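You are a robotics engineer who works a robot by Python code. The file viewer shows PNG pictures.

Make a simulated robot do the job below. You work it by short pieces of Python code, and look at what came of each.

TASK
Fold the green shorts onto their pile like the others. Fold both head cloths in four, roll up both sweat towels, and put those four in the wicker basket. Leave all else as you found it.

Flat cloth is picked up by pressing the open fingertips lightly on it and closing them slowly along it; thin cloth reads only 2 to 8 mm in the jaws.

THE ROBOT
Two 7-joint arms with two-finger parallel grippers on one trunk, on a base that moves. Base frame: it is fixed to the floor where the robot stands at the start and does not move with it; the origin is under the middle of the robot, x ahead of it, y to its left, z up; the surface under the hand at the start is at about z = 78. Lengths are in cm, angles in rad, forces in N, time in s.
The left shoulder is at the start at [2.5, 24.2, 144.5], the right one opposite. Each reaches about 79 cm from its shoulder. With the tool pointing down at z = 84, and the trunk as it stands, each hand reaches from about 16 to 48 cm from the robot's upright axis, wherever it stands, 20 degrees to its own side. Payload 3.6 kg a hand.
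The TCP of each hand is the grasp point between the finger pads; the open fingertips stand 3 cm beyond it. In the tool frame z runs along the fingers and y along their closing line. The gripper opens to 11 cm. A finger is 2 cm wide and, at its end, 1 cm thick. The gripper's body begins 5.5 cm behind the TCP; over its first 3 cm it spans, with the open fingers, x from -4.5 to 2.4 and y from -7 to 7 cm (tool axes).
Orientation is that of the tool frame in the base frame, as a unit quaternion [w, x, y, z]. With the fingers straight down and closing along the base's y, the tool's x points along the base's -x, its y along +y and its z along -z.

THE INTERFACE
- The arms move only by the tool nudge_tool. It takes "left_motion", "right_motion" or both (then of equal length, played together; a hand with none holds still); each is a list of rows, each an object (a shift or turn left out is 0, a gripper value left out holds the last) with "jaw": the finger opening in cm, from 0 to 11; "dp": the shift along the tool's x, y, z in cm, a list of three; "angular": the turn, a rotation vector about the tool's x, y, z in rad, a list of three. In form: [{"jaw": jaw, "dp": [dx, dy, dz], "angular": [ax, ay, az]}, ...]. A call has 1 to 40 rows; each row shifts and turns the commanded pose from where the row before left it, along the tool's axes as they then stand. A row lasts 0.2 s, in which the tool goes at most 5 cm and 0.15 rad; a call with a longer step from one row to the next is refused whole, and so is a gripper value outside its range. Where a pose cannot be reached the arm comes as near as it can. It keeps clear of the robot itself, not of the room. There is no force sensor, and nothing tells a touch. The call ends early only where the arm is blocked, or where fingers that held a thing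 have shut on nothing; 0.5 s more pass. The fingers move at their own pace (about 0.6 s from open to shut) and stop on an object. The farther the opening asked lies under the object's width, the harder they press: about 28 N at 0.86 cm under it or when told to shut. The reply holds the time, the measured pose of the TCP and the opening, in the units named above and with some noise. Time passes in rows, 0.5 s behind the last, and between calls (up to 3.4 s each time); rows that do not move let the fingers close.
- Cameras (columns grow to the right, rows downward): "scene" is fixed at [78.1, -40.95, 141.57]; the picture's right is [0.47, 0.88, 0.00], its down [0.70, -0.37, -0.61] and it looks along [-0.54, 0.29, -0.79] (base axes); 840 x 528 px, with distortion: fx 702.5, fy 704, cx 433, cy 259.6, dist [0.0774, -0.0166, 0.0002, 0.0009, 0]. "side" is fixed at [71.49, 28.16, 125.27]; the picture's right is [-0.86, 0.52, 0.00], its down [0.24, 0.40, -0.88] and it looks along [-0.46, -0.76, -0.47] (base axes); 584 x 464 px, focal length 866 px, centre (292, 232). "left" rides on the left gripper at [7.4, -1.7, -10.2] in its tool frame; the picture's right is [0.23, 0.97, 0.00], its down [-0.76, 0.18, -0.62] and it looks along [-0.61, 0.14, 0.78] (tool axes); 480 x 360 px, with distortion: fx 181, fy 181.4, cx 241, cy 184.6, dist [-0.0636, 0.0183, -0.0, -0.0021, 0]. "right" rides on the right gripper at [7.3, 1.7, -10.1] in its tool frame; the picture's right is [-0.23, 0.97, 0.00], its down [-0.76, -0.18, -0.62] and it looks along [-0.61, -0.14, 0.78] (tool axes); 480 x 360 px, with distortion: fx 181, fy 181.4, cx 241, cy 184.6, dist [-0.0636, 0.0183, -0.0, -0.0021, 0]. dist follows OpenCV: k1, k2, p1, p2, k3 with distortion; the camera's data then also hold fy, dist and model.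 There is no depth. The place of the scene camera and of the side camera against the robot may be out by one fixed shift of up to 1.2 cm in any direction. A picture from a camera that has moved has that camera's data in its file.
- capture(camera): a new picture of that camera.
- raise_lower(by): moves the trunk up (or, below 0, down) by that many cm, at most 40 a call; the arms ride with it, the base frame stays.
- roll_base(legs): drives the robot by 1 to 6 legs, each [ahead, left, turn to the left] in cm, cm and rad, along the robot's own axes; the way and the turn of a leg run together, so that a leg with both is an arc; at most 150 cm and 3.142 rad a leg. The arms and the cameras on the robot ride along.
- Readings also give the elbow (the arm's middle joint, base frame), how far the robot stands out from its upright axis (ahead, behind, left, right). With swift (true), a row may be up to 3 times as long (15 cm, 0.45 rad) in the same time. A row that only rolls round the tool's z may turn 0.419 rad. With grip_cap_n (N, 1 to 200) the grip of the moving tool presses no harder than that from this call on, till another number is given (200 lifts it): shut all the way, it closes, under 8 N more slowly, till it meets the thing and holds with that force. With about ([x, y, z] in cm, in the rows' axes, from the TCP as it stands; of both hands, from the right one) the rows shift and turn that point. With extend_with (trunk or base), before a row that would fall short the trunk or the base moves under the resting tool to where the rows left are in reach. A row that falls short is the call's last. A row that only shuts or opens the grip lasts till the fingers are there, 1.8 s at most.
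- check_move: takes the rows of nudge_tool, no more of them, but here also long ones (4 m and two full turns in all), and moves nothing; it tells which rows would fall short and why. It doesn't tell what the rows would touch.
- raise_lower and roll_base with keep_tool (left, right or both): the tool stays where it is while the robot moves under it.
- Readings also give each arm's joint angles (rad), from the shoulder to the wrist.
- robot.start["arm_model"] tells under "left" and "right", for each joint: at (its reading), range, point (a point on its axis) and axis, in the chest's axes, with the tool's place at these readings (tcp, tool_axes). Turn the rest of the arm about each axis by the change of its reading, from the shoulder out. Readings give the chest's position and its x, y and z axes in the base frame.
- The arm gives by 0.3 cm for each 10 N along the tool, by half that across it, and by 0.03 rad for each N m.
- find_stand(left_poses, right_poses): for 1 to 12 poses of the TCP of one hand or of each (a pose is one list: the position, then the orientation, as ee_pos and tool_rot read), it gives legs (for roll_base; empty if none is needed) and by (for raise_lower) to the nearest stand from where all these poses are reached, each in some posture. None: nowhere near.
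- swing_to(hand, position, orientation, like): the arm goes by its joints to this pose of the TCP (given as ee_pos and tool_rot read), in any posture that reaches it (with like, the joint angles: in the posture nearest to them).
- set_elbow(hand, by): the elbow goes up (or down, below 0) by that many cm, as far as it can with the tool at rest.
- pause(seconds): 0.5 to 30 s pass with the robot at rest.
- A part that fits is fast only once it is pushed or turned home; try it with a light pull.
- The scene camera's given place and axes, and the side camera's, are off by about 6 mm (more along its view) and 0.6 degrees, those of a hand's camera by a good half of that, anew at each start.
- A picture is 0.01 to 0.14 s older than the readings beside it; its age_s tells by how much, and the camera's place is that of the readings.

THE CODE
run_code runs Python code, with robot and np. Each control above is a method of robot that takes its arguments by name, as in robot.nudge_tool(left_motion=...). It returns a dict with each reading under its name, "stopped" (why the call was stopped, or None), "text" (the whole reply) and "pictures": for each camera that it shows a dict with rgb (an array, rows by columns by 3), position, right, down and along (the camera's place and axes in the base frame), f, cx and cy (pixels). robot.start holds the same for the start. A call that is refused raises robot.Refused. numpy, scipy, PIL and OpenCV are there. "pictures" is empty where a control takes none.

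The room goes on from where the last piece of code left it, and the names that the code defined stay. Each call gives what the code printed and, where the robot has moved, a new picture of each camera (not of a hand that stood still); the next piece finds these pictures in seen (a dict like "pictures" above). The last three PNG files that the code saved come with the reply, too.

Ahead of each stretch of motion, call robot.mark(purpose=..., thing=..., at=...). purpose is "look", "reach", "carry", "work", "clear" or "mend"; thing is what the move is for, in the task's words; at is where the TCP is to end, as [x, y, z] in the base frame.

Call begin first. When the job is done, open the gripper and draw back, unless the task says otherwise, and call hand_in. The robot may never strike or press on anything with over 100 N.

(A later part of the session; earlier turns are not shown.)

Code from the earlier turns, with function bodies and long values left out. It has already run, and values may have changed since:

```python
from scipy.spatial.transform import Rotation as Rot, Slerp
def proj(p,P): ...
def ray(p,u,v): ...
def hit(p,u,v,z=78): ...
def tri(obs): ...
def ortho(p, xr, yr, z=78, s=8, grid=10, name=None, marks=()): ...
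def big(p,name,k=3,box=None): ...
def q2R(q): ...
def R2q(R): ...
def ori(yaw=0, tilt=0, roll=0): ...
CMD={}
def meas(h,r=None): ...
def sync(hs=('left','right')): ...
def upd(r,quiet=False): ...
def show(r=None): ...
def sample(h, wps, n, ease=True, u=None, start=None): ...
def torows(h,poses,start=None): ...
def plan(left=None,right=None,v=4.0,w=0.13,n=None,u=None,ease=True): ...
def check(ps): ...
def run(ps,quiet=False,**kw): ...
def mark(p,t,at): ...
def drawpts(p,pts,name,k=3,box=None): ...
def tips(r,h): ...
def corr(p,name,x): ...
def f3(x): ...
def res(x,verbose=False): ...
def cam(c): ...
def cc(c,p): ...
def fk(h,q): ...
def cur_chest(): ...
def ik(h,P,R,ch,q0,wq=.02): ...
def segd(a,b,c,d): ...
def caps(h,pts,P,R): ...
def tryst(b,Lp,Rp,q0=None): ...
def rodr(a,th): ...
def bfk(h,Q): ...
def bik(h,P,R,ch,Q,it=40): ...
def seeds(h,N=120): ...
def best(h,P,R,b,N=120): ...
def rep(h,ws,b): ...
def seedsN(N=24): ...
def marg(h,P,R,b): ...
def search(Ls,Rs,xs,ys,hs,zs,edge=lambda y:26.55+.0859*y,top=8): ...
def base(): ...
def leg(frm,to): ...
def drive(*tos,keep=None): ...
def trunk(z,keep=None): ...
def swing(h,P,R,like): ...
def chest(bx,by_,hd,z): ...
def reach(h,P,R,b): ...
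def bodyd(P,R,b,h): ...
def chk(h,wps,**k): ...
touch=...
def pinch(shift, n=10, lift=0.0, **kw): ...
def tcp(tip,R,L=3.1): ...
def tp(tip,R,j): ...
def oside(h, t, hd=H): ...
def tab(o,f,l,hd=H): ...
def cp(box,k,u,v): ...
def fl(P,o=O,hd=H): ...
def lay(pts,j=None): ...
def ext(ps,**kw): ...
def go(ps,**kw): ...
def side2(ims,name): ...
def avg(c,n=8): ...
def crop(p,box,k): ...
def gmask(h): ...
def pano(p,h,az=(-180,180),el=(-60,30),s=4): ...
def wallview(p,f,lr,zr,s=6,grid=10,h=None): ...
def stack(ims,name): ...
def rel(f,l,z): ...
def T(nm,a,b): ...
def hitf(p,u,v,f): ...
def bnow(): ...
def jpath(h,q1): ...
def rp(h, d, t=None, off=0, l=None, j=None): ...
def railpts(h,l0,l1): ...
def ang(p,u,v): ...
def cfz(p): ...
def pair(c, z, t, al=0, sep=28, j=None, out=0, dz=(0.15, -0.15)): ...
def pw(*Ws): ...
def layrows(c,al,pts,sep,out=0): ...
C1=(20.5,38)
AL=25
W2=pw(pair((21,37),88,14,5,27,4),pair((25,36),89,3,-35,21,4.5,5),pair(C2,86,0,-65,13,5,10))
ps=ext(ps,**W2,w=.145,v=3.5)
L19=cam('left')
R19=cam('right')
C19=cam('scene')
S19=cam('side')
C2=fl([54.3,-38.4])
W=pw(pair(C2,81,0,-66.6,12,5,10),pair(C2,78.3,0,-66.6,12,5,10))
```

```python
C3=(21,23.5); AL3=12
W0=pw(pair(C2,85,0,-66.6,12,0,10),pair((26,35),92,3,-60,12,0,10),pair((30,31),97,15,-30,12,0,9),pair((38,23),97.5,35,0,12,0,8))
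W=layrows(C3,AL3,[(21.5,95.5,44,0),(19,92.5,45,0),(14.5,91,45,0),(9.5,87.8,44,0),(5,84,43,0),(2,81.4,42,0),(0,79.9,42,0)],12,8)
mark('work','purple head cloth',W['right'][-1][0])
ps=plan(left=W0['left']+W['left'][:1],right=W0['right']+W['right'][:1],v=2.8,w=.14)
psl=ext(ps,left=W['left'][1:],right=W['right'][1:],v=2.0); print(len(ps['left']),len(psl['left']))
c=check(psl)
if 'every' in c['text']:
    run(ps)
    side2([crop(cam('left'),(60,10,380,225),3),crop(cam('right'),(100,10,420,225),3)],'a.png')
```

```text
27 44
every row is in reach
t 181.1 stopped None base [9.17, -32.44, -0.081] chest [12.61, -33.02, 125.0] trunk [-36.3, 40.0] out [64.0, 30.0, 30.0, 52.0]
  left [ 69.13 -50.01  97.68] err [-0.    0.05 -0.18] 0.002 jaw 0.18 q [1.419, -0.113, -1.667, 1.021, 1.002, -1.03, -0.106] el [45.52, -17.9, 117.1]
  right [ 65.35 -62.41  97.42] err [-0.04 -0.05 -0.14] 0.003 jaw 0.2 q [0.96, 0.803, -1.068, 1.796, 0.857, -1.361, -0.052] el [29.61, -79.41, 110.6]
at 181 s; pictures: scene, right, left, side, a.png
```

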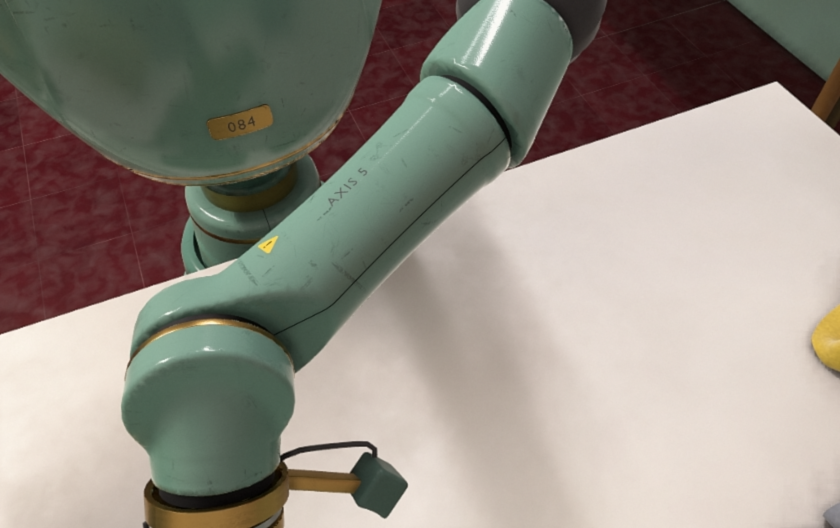

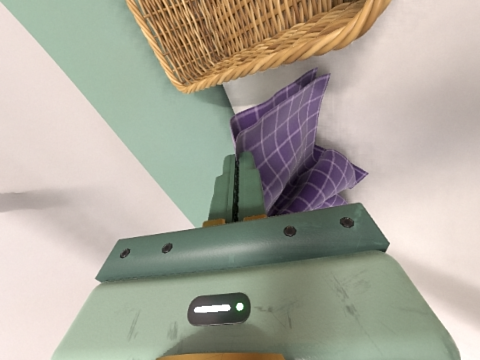

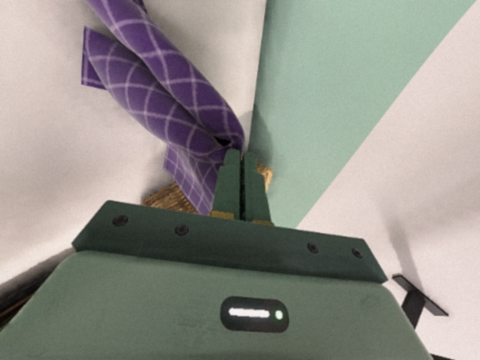

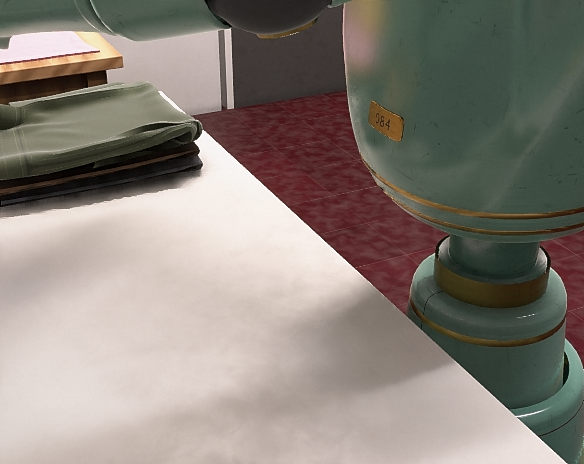

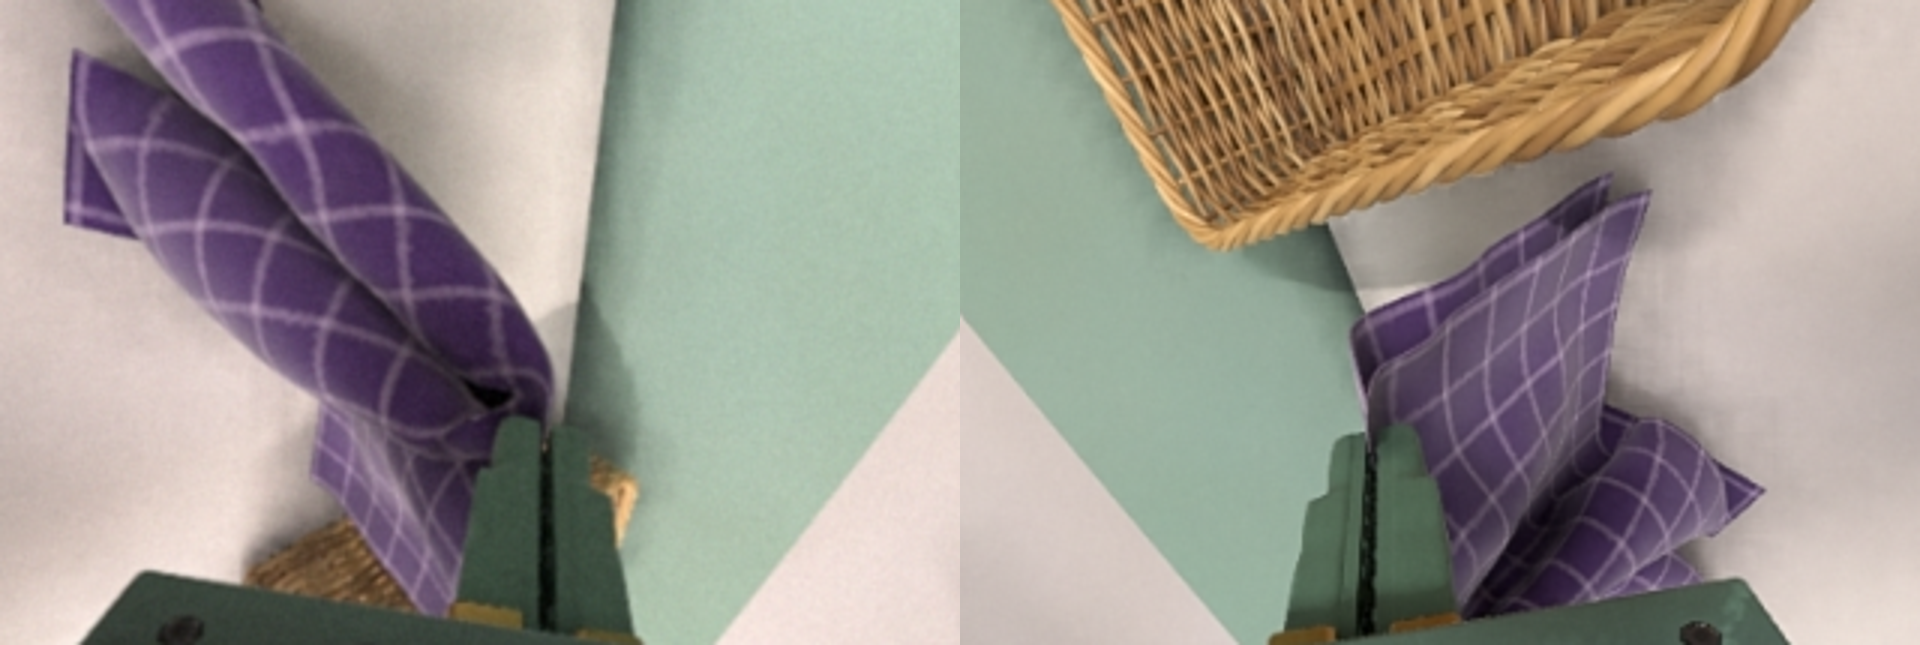

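```python
L20=avg('left',3); R20=avg('right',3)
side2([ortho(p,(45,90),(-70,-20),z=78.1,s=14,grid=5) for p in(L20,R20)],'o1.png')
side2([crop(L20,(40,0,280,225),4),crop(R20,(220,50,400,225),4)],'a.png')
print(L20['position'],R20['position'])
```

```text
[ 64.65978657 -39.16897376 103.024938  ] [ 55.18954019 -69.05190338 102.73392161]
at 181 s; pictures: o1.png, a.png
```

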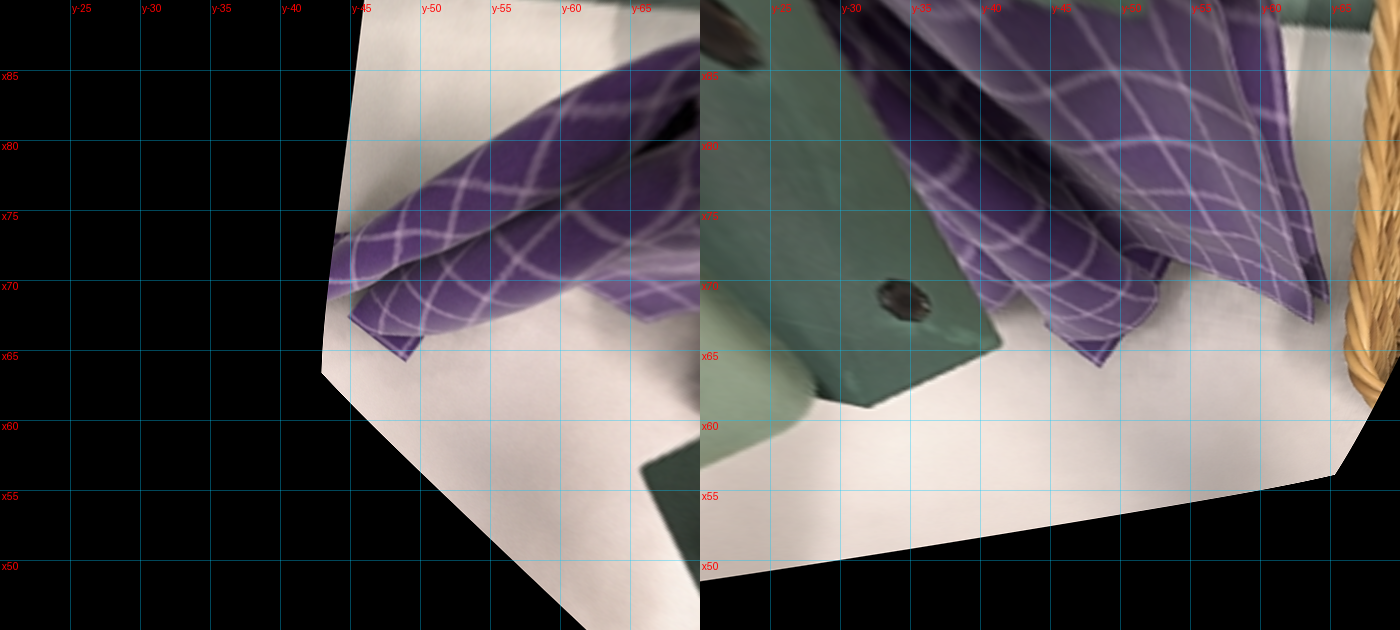

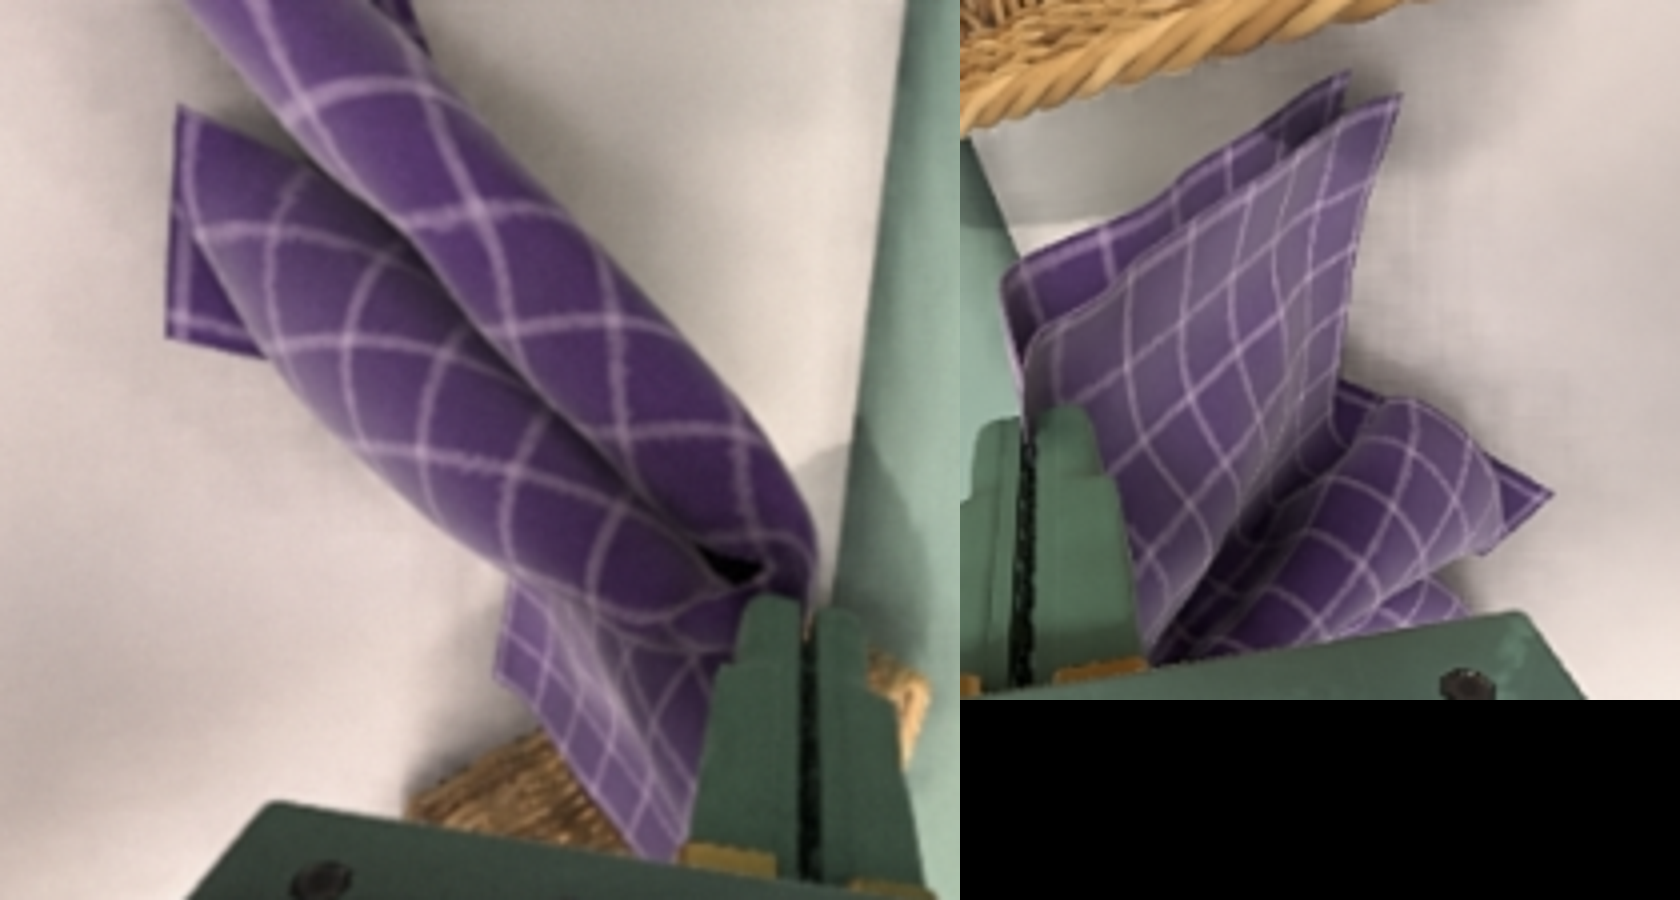

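```python
W=pw(pair((38,26),104,32,5,12,0,8),pair((34,42),106,18,0,12,0,8),pair((31,55),103,10,0,12,0,8))
ps=plan(**W,v=3.5)
W=pw(pair((31,53),98.5,10,0,12,0,8),pair((30,45),93,12,0,12,0,8),pair((28,37),87.5,15,0,12,0,8),pair((26,32),84,15,0,12,0,8))
ps=ext(ps,**W,v=2.2)
mark('mend','purple head cloth',W['right'][-1][0])
go(ps)
C21=cam('scene'); ortho(C21,(35,78),(-50,10),z=78.1,s=14,grid=5,name='o1.png')
```

```text
every row is in reach
t 189.0 stopped None base [9.17, -32.44, -0.081] chest [12.59, -33.02, 124.99] trunk [-36.3, 40.0] out [49.0, 30.0, 37.0, 47.0]
  left [ 54.2  -35.97  87.01] err [ 0.    0.09 -0.11] 0.003 jaw 0.18 q [1.253, 0.29, -1.695, 1.641, 1.302, -1.421, 0.304] el [44.89, -5.2, 112.11]
  right [ 53.   -48.83  86.77] err [-0.1   0.05 -0.05] 0.001 jaw 0.2 q [0.948, 0.63, -1.314, 1.841, 1.244, -1.552, 0.045] el [31.9, -74.99, 107.71]
at 189 s; pictures: scene, right, left, side, o1.png
```

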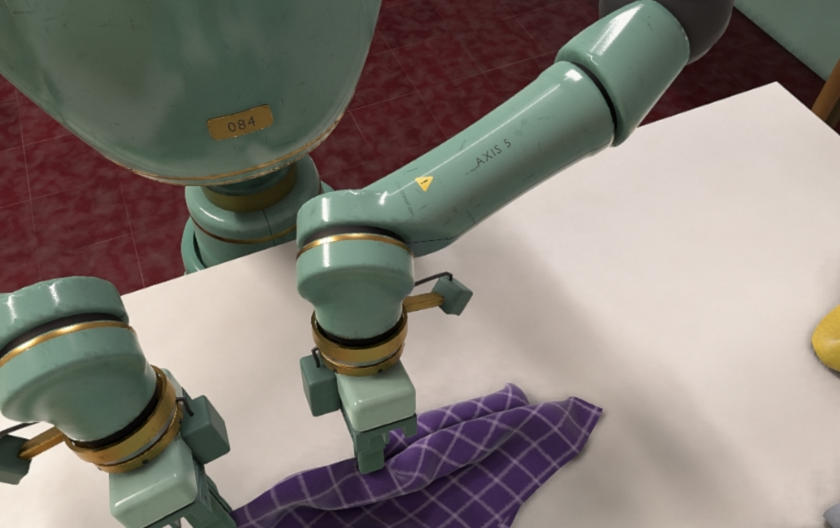

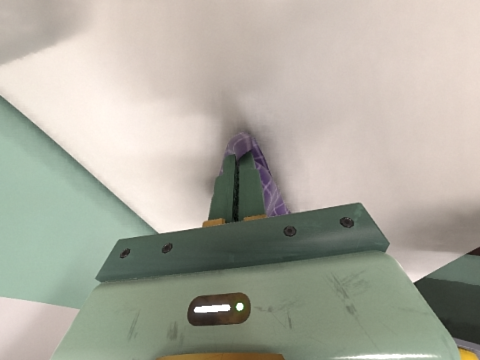

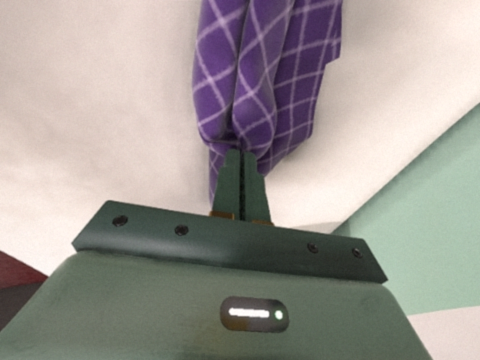

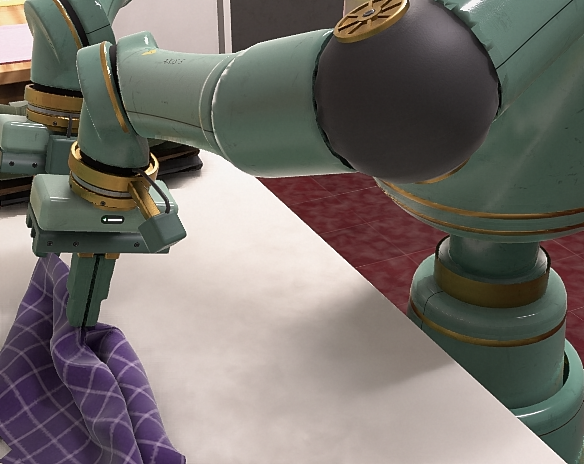

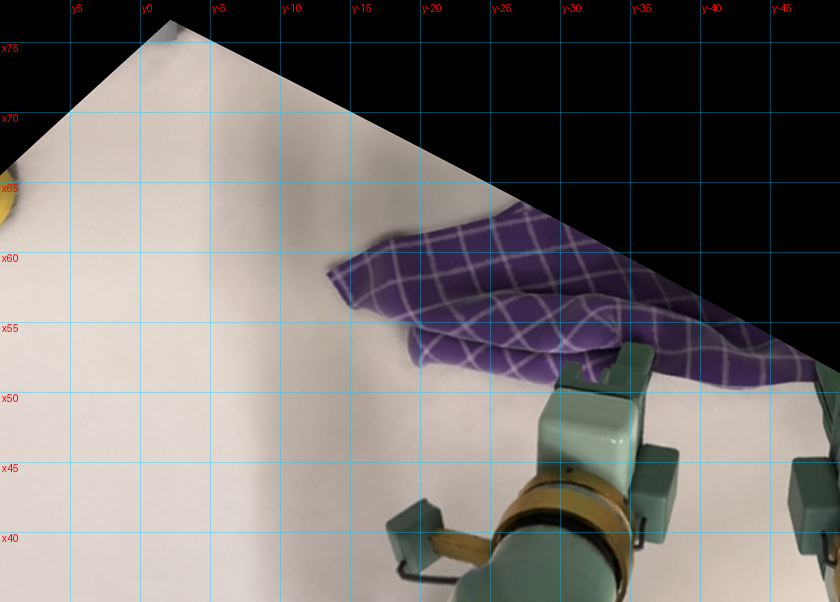

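```python
ps={h:[(CMD[h][0],CMD[h][1],3.),(CMD[h][0]+[0,0,1.5],CMD[h][1],3.5)] for h in CMD}
ps=ext(ps,left=[(CMD['left'][0]+[-1,4,7],CMD['left'][1],4),([57,-13,96],ori(-60,0),4.5)],right=[(CMD['right'][0]+[-1,0,7],CMD['right'][1],4),([50,-44,99],ori(45,0),4.5)],v=3.5)
mark('mend','purple head cloth',[57,-13,96])
go(ps)
C22=cam('scene'); L22=cam('left'); R22=cam('right')
side2([ortho(p,(40,75),(-60,-5),z=78.5,s=11,grid=5) for p in(C22,L22,R22)],'o1.png')
```

```text
every row is in reach
t 192.3 stopped None base [9.17, -32.44, -0.081] chest [12.6, -32.99, 124.99] trunk [-36.3, 40.0] out [52.0, 30.0, 52.0, 42.0]
  left [ 56.98 -12.86  95.98] err [-0.02  0.14 -0.02] 0.003 jaw 4.49 q [1.496, 0.843, -1.658, 1.805, 1.913, -1.667, 0.52] el [40.7, 10.4, 120.69]
  right [ 49.93 -44.02  98.91] err [-0.07 -0.02 -0.09] 0.001 jaw 4.36 q [1.386, 0.471, -1.461, 1.878, 1.983, -1.991, 1.18] el [39.6, -71.09, 117.1]
at 192 s; pictures: scene, right, left, side, o1.png
```

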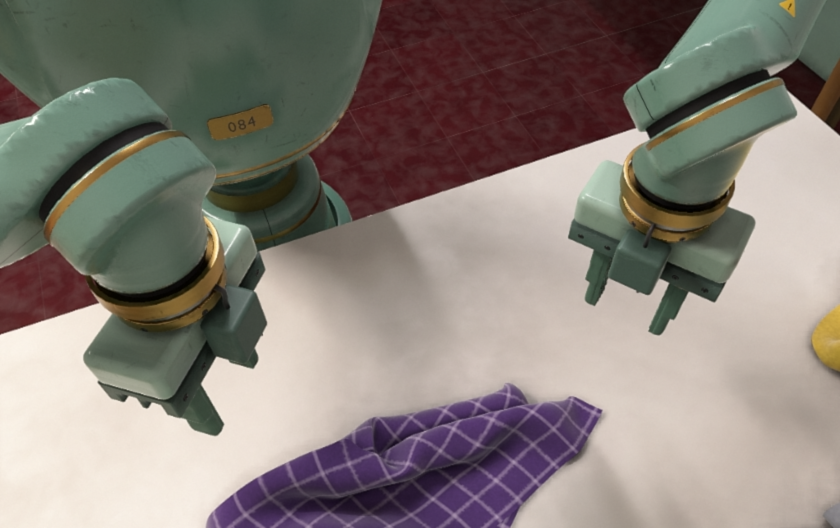

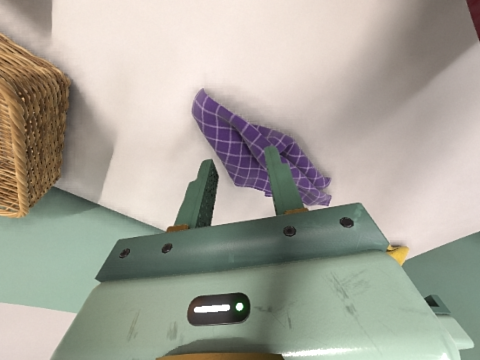

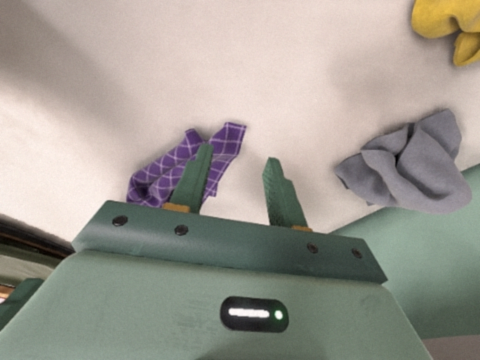

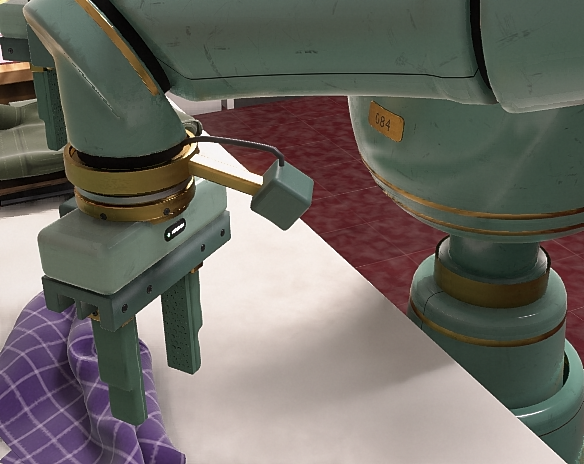

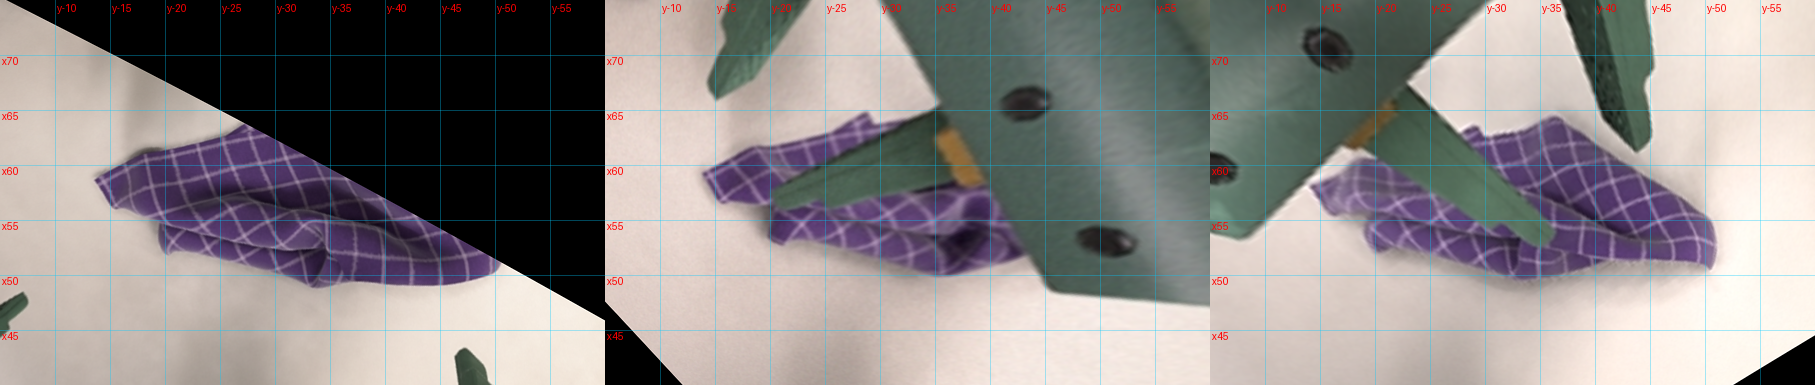

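```python
C22=avg('scene',4); L22=avg('left',4); S22=avg('side',3)
crop(C22,(380,365,620,528),6).save('a.png'); side2([crop(L22,(115,110,260,215),7),crop(S22,(0,280,200,464),4)],'b.png')
```

```text
at 192 s; pictures: a.png, b.png
```

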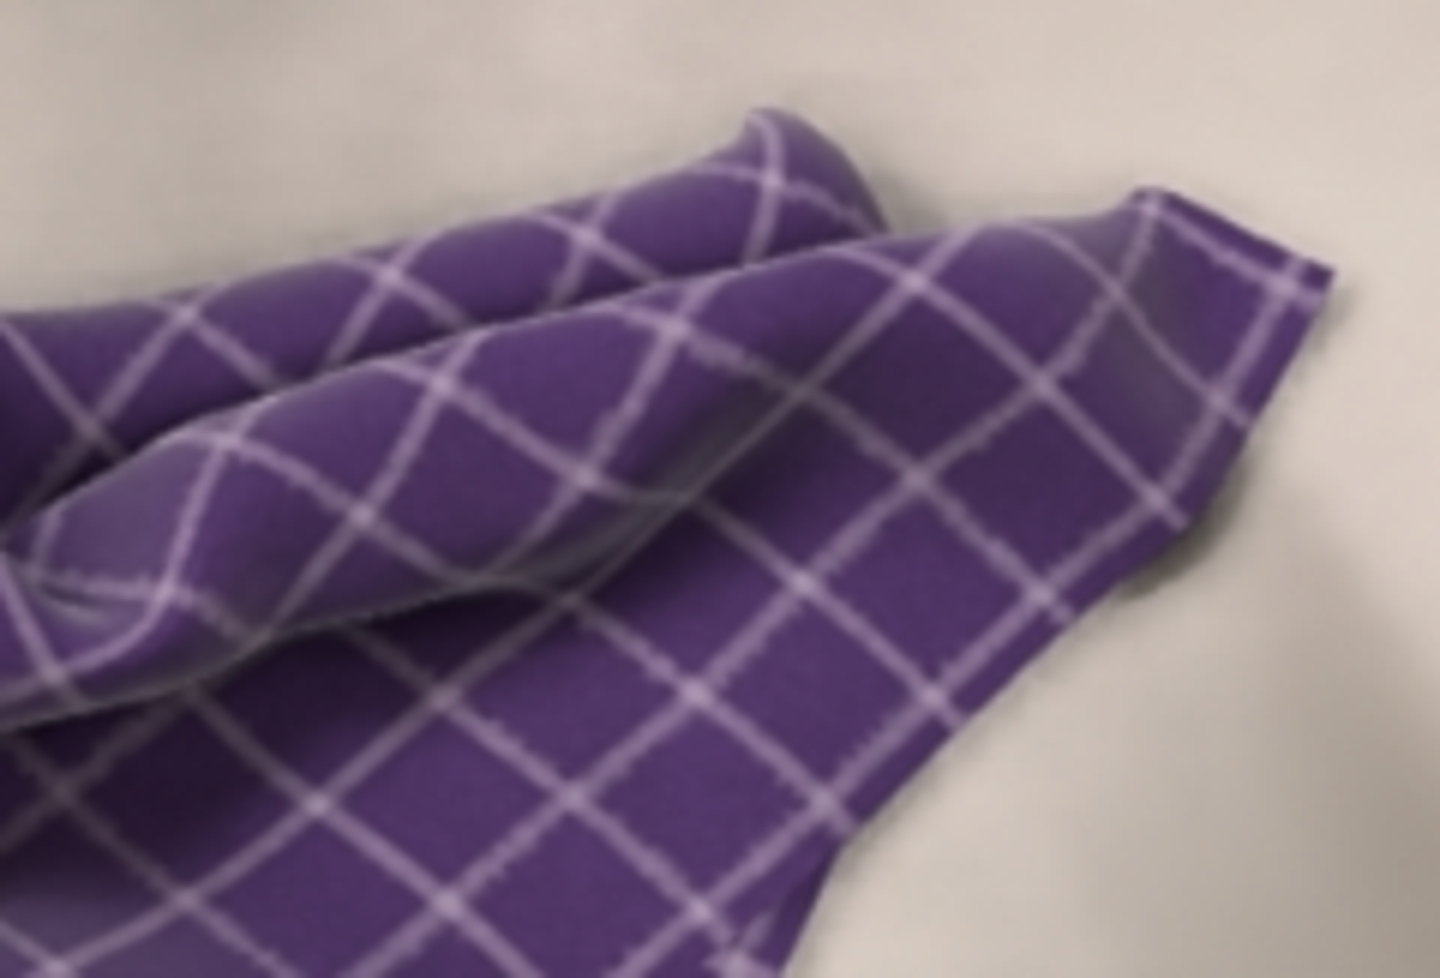

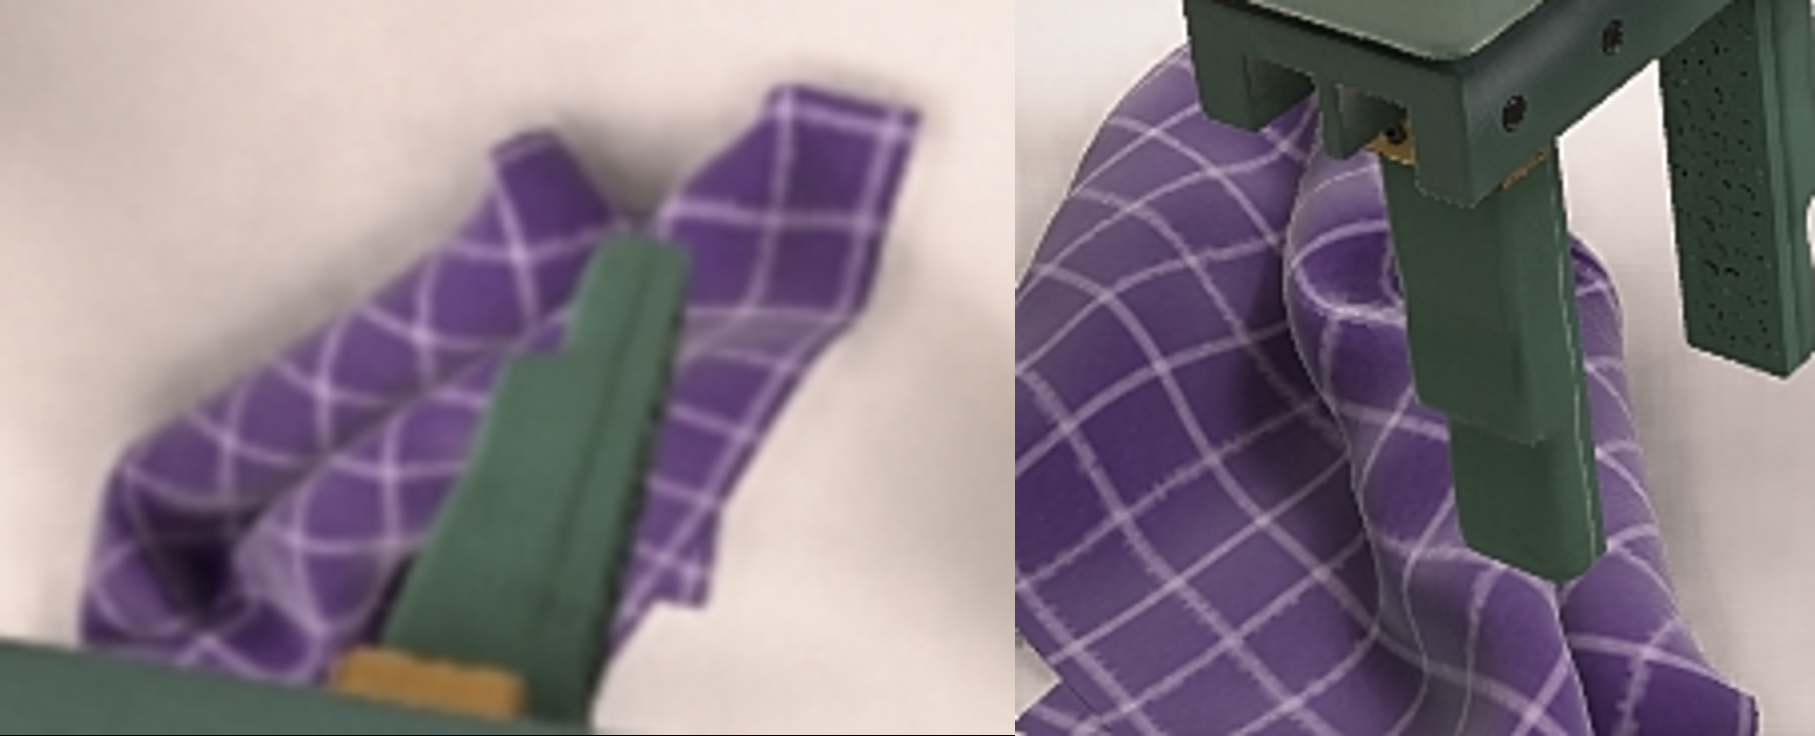

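```python
OL=ori(-152,0); G=np.array([58.5,-16.7,81.05])
mark('mend','purple head cloth',G)
ps=plan(left=[(G+[0,0,4],OL,4.2),(G+[0,0,.6],OL,4.2)],w=.148,v=3); ps=ext(ps,left=[(G,OL,4.2)],n=2)
go(ps)
pinch({'left':np.array([.47,-.88,0])*1.9},n=8)
ps=plan(left=[(CMD['left'][0]+[0,0,6],OL)],v=2); run(ps)
```

```text
every row is in reach
t 195.8 stopped None base [9.17, -32.44, -0.079] chest [12.52, -33.02, 125.03] trunk [-36.3, 40.0] out [55.0, 30.0, 46.0, 42.0]
  left [ 58.53 -16.65  81.44] err [0.03 0.05 0.39] 0.005 jaw 4.13 q [1.14, 0.599, -1.56, 1.428, 1.583, -1.457, -1.25] el [41.29, 4.09, 111.11]
  right [ 49.88 -44.03  98.95] err [-0.12 -0.03 -0.05] 0.002 jaw 4.36 q [1.384, 0.471, -1.461, 1.878, 1.981, -1.99, 1.176] el [39.6, -71.09, 117.1]
t 198.0 stopped None base [9.17, -32.44, -0.081] chest [12.52, -33.03, 125.02] trunk [-36.3, 40.0] out [56.0, 30.0, 44.0, 42.0]
  left [ 59.47 -18.29  81.43] err [0.08 0.08 0.38] 0.007 jaw 0.2 q [1.147, 0.539, -1.555, 1.365, 1.595, -1.468, -1.265] el [41.99, 2.39, 110.81]
  right [ 49.88 -44.03  98.96] err [-0.12 -0.03 -0.04] 0.002 jaw 4.36 q [1.384, 0.471, -1.461, 1.878, 1.981, -1.99, 1.176] el [39.6, -71.09, 117.1]
t 199.2 stopped None base [9.17, -32.44, -0.081] chest [12.61, -33.02, 125.05] trunk [-36.3, 40.0] out [56.0, 30.0, 46.0, 42.0]
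  left [ 59.38 -18.27  87.03] err [-0.01  0.1  -0.02] 0.005 jaw 0.2 q [1.241, 0.602, -1.545, 1.513, 1.7, -1.597, -1.154] el [42.59, 4.1, 113.6]
  right [ 49.97 -44.03  98.94] err [-0.03 -0.03 -0.06] 0.001 jaw 4.36 q [1.386, 0.471, -1.461, 1.878, 1.981, -1.99, 1.176] el [39.6, -71.09, 117.1]
at 199 s; pictures: scene, left, side
```

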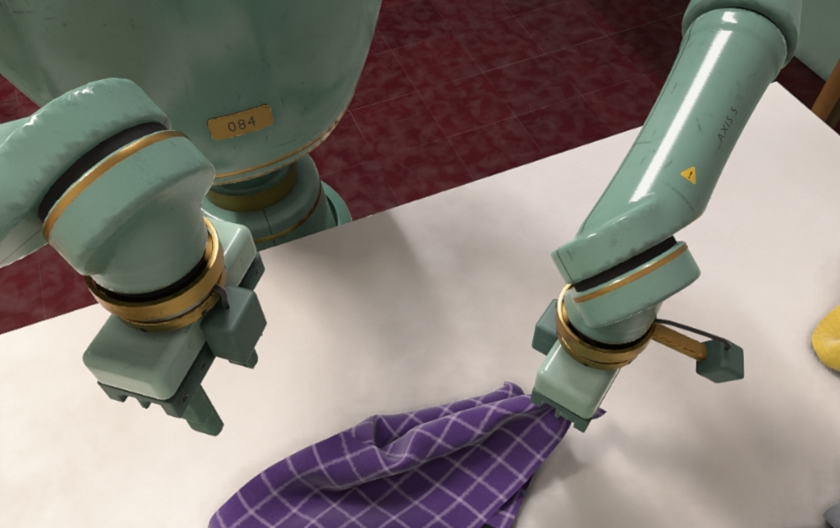

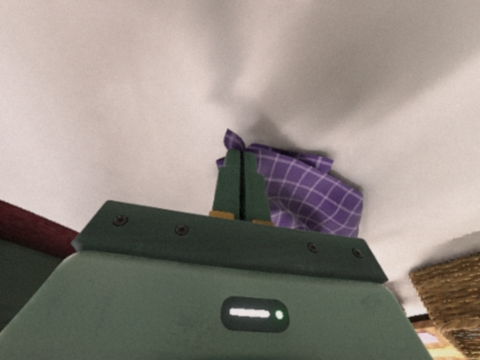

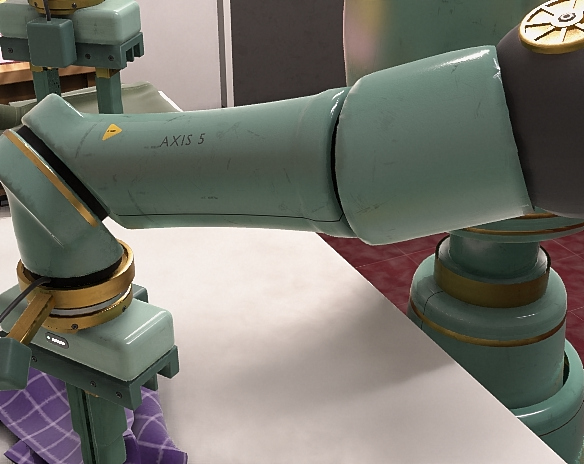

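```python
RL=oside('left',35)
W={'left':[([57,-19,103],ori(-130,0)),([54,-20,118],Rot.from_euler('y',-20,degrees=True)*ori(-108,0)),(tcp([55,-20,128],RL),RL)],
   'right':[([48,-47,101],ori(55,25),4.5),([45,-47,99],ori(62,55),4.5),([43,-45,97],ori(65,80),4.5)]}
mark('mend','purple head cloth',W['left'][-1][0])
go(plan(**W,v=3.5,w=.14))
C23=avg('scene',3); S23=avg('side',3); R23=avg('right',3)
```

```text
every row is in reach
t 203.0 stopped None base [9.17, -32.44, -0.081] chest [12.6, -33.02, 125.0] trunk [-36.3, 40.0] out [46.0, 30.0, 50.0, 56.0]
  left [ 53.23 -19.91 130.55] err [ 0.   -0.06  0.01] 0.006 jaw 0.2 q [2.306, 0.764, -1.524, 2.101, 2.271, -1.977, 0.41] el [37.71, 8.81, 139.5]
  right [ 42.96 -45.09  96.91] err [-0.04 -0.09 -0.09] 0.007 jaw 4.36 q [0.222, 0.974, -0.819, 2.159, 2.142, -0.319, -1.304] el [14.91, -82.2, 105.89]
at 204 s; pictures: scene, right, left, side
```

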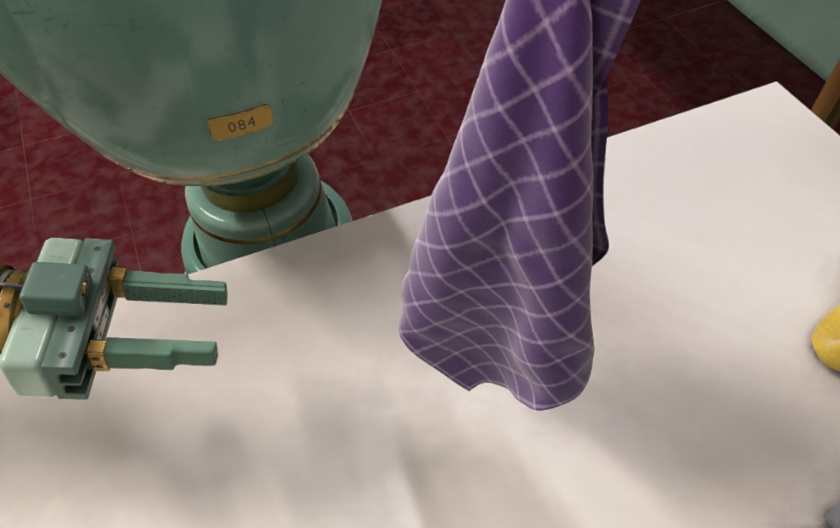

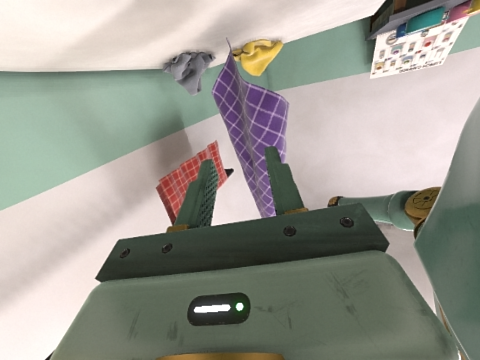

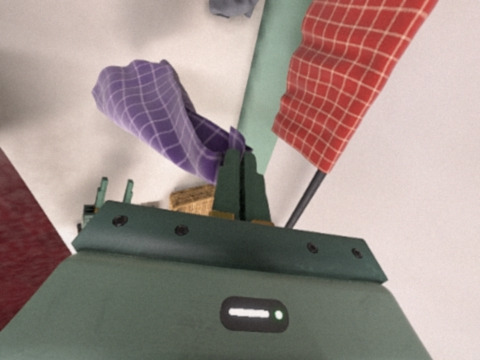

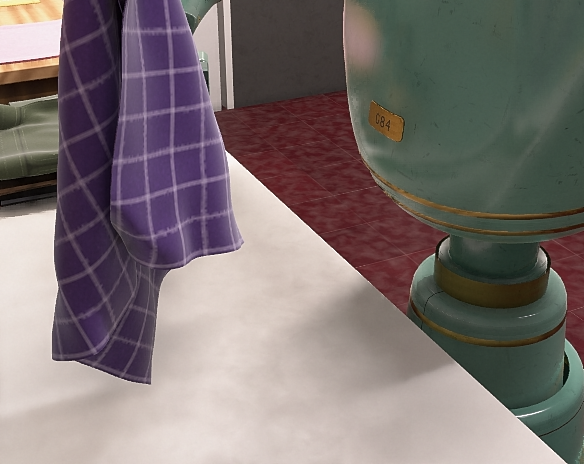

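```python
L23=avg('left',3)
side2([crop(R23,(195,25,305,225),5),crop(S23,(30,0,260,400),2.5),crop(L23,(85,50,260,195),4)],'a.png')
for nm,o in [('flap corner',[(S23,242.5,246),(R23,288.5,102)]),('flap corner L',[(S23,242.5,246),(L23,92,91)]),('bottom',[(S23,150,384),(R23,227,38),(C23,470,390)])]:
    X,e=tri(o); print(nm,np.round(X,1),np.round(e,2))
```

```text
flap corner [ 44.7 -23.8  94.2] [0.17 0.17]
flap corner L [ 45.3 -23.6  94.4] [0.23 0.23]
bottom [ 52.7 -25.   83.3] [0.18 0.35 0.2 ]
at 206 s; pictures: a.png
```

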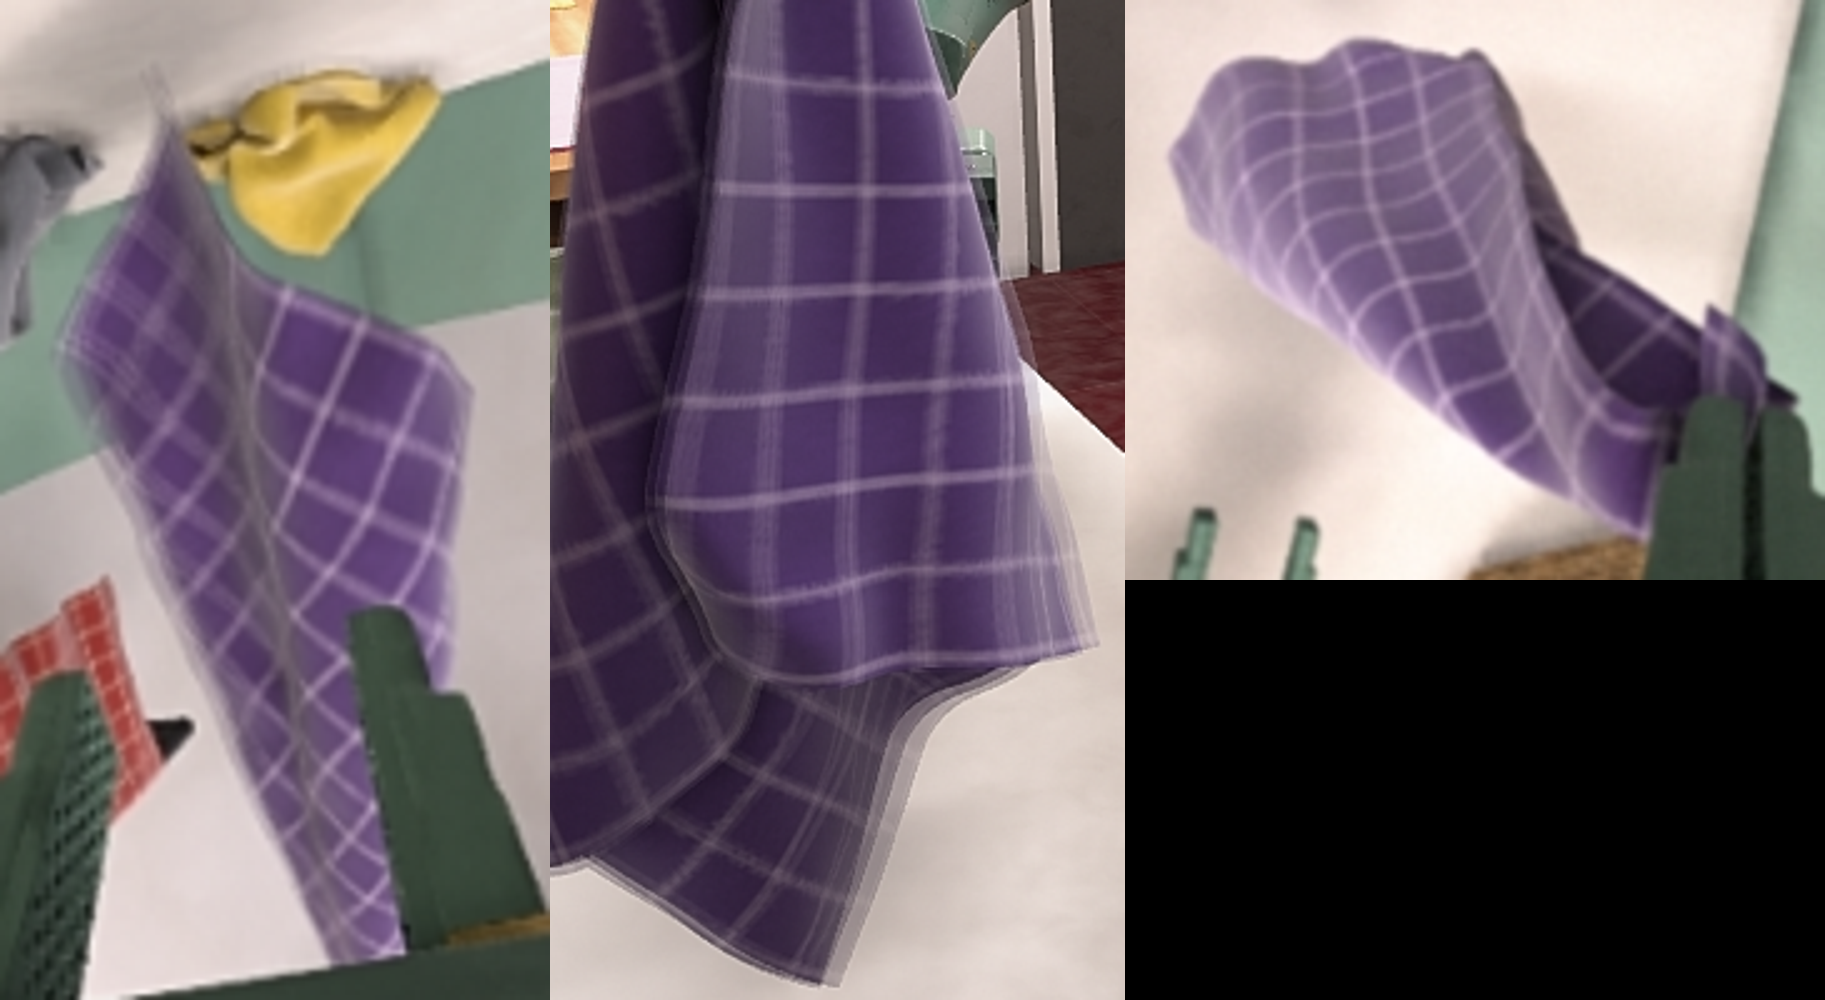

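```python
C23=cam('scene'); S23=cam('side'); L23=cam('left'); R23=cam('right')
side2([crop(S23,(90,130,260,300),5),crop(L23,(85,50,260,195),5)],'a.png'); crop(C23,(540,0,660,300),3.5).save('b.png')
```

```text
at 206 s; pictures: a.png, b.png
```

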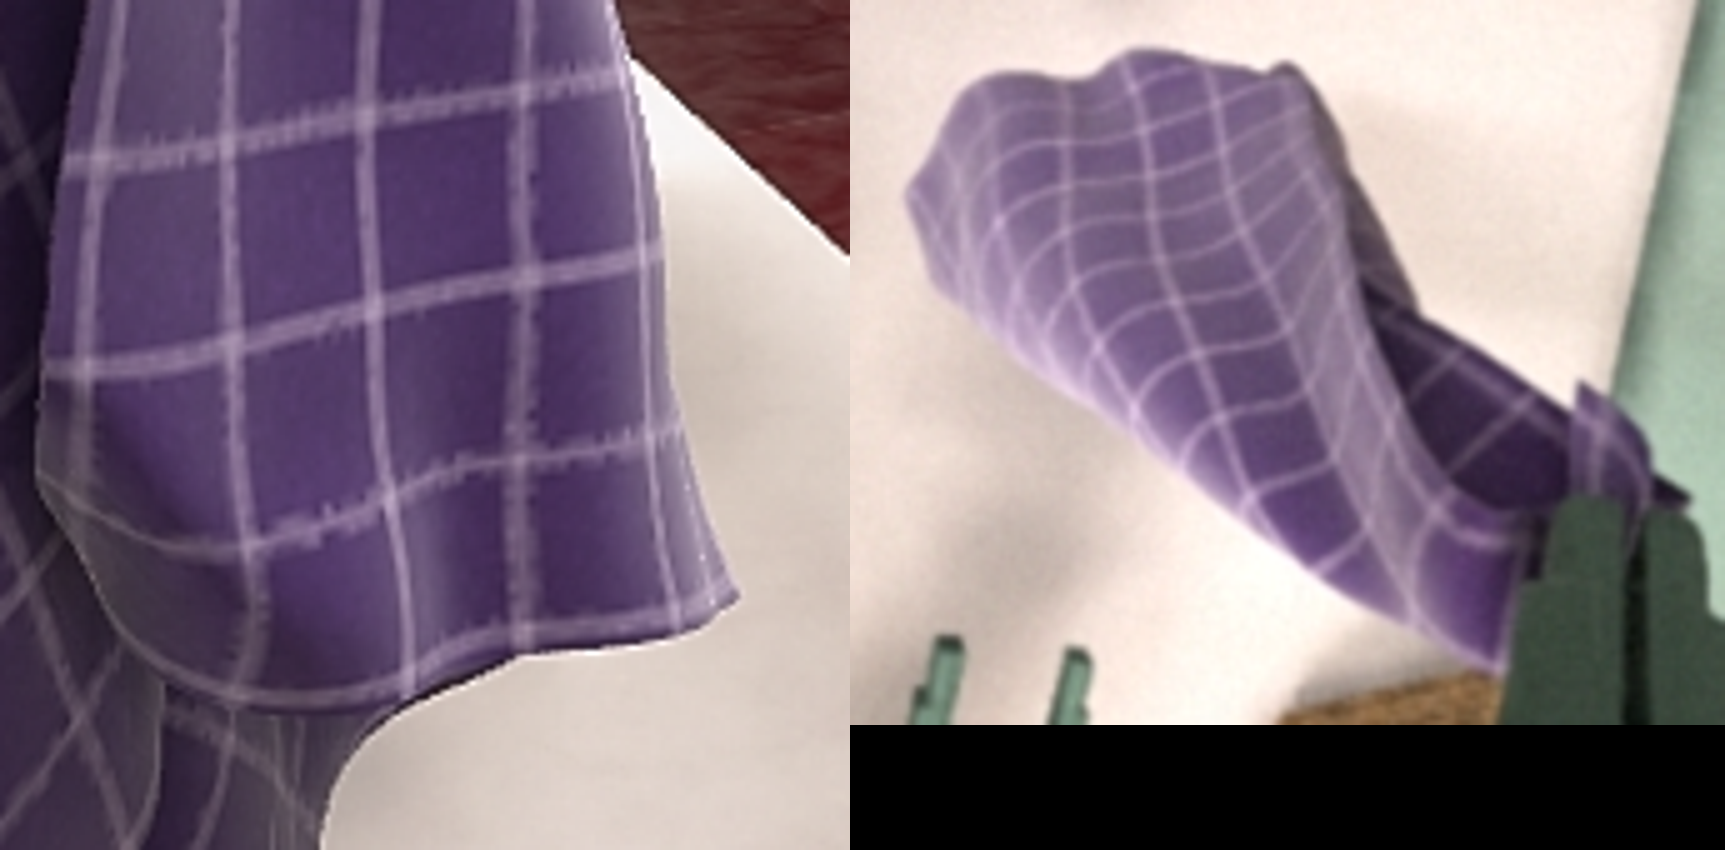

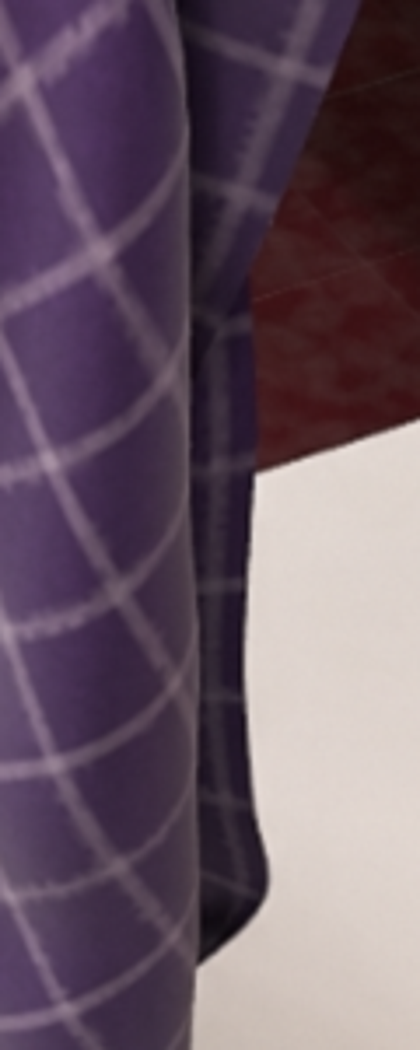

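```python
def V_(yaw,lean=0,hd=0): return Rot.from_euler('z',hd,degrees=True)*Rot.from_euler('y',-lean,degrees=True)*Rot.from_euler('z',-hd,degrees=True)*ori(yaw)
Lw=[(tcp([59,-20,126],V_(-140,25)),V_(-140,25)),(tcp([65,-20,124.5],V_(-190,20)),V_(-190,20))]
Rw=[([45,-52,101],ori(60,45),4.5),([48,-52,100],ori(55,10),4.5)]
ps=plan(left=Lw,right=Rw,v=2.5,w=.11)
Lw2=[(tcp(p,V_(-190,t)),V_(-190,t)) for p,t in[([63,-20,121.5],20),([57,-19,117],20),([49,-17,109],20),([41,-15,99],20)]]
ps=ext(ps,left=Lw2,v=2.2)
mark('mend','purple head cloth',Lw2[-1][0])
go(ps)
C24=cam('scene'); R24=cam('right'); L24=cam('left')
```

```text
left hand would fall short: row 33, 34, 35, 36, 37 (row 33: joint 4 at its end (1 is at the shoulder); short by 2.1 cm and 0.0 rad; the last pose is in reach with the trunk moved by 10.0 cm; with extend_with the robot looks for a place from which the rows are in reach)
Traceback (most recent call last):
  File "code82", line 9, in <module>
    go(ps)
    ~~^^^^
  File "code44", line 15, in go
    if 'every' not in c['text']: raise RuntimeError('not in reach')
                                 ^^^^^^^^^^^^^^^^^^^^^^^^^^^^^^^^^^
RuntimeError: not in reach
at 206 s; pictures: scene, side
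```

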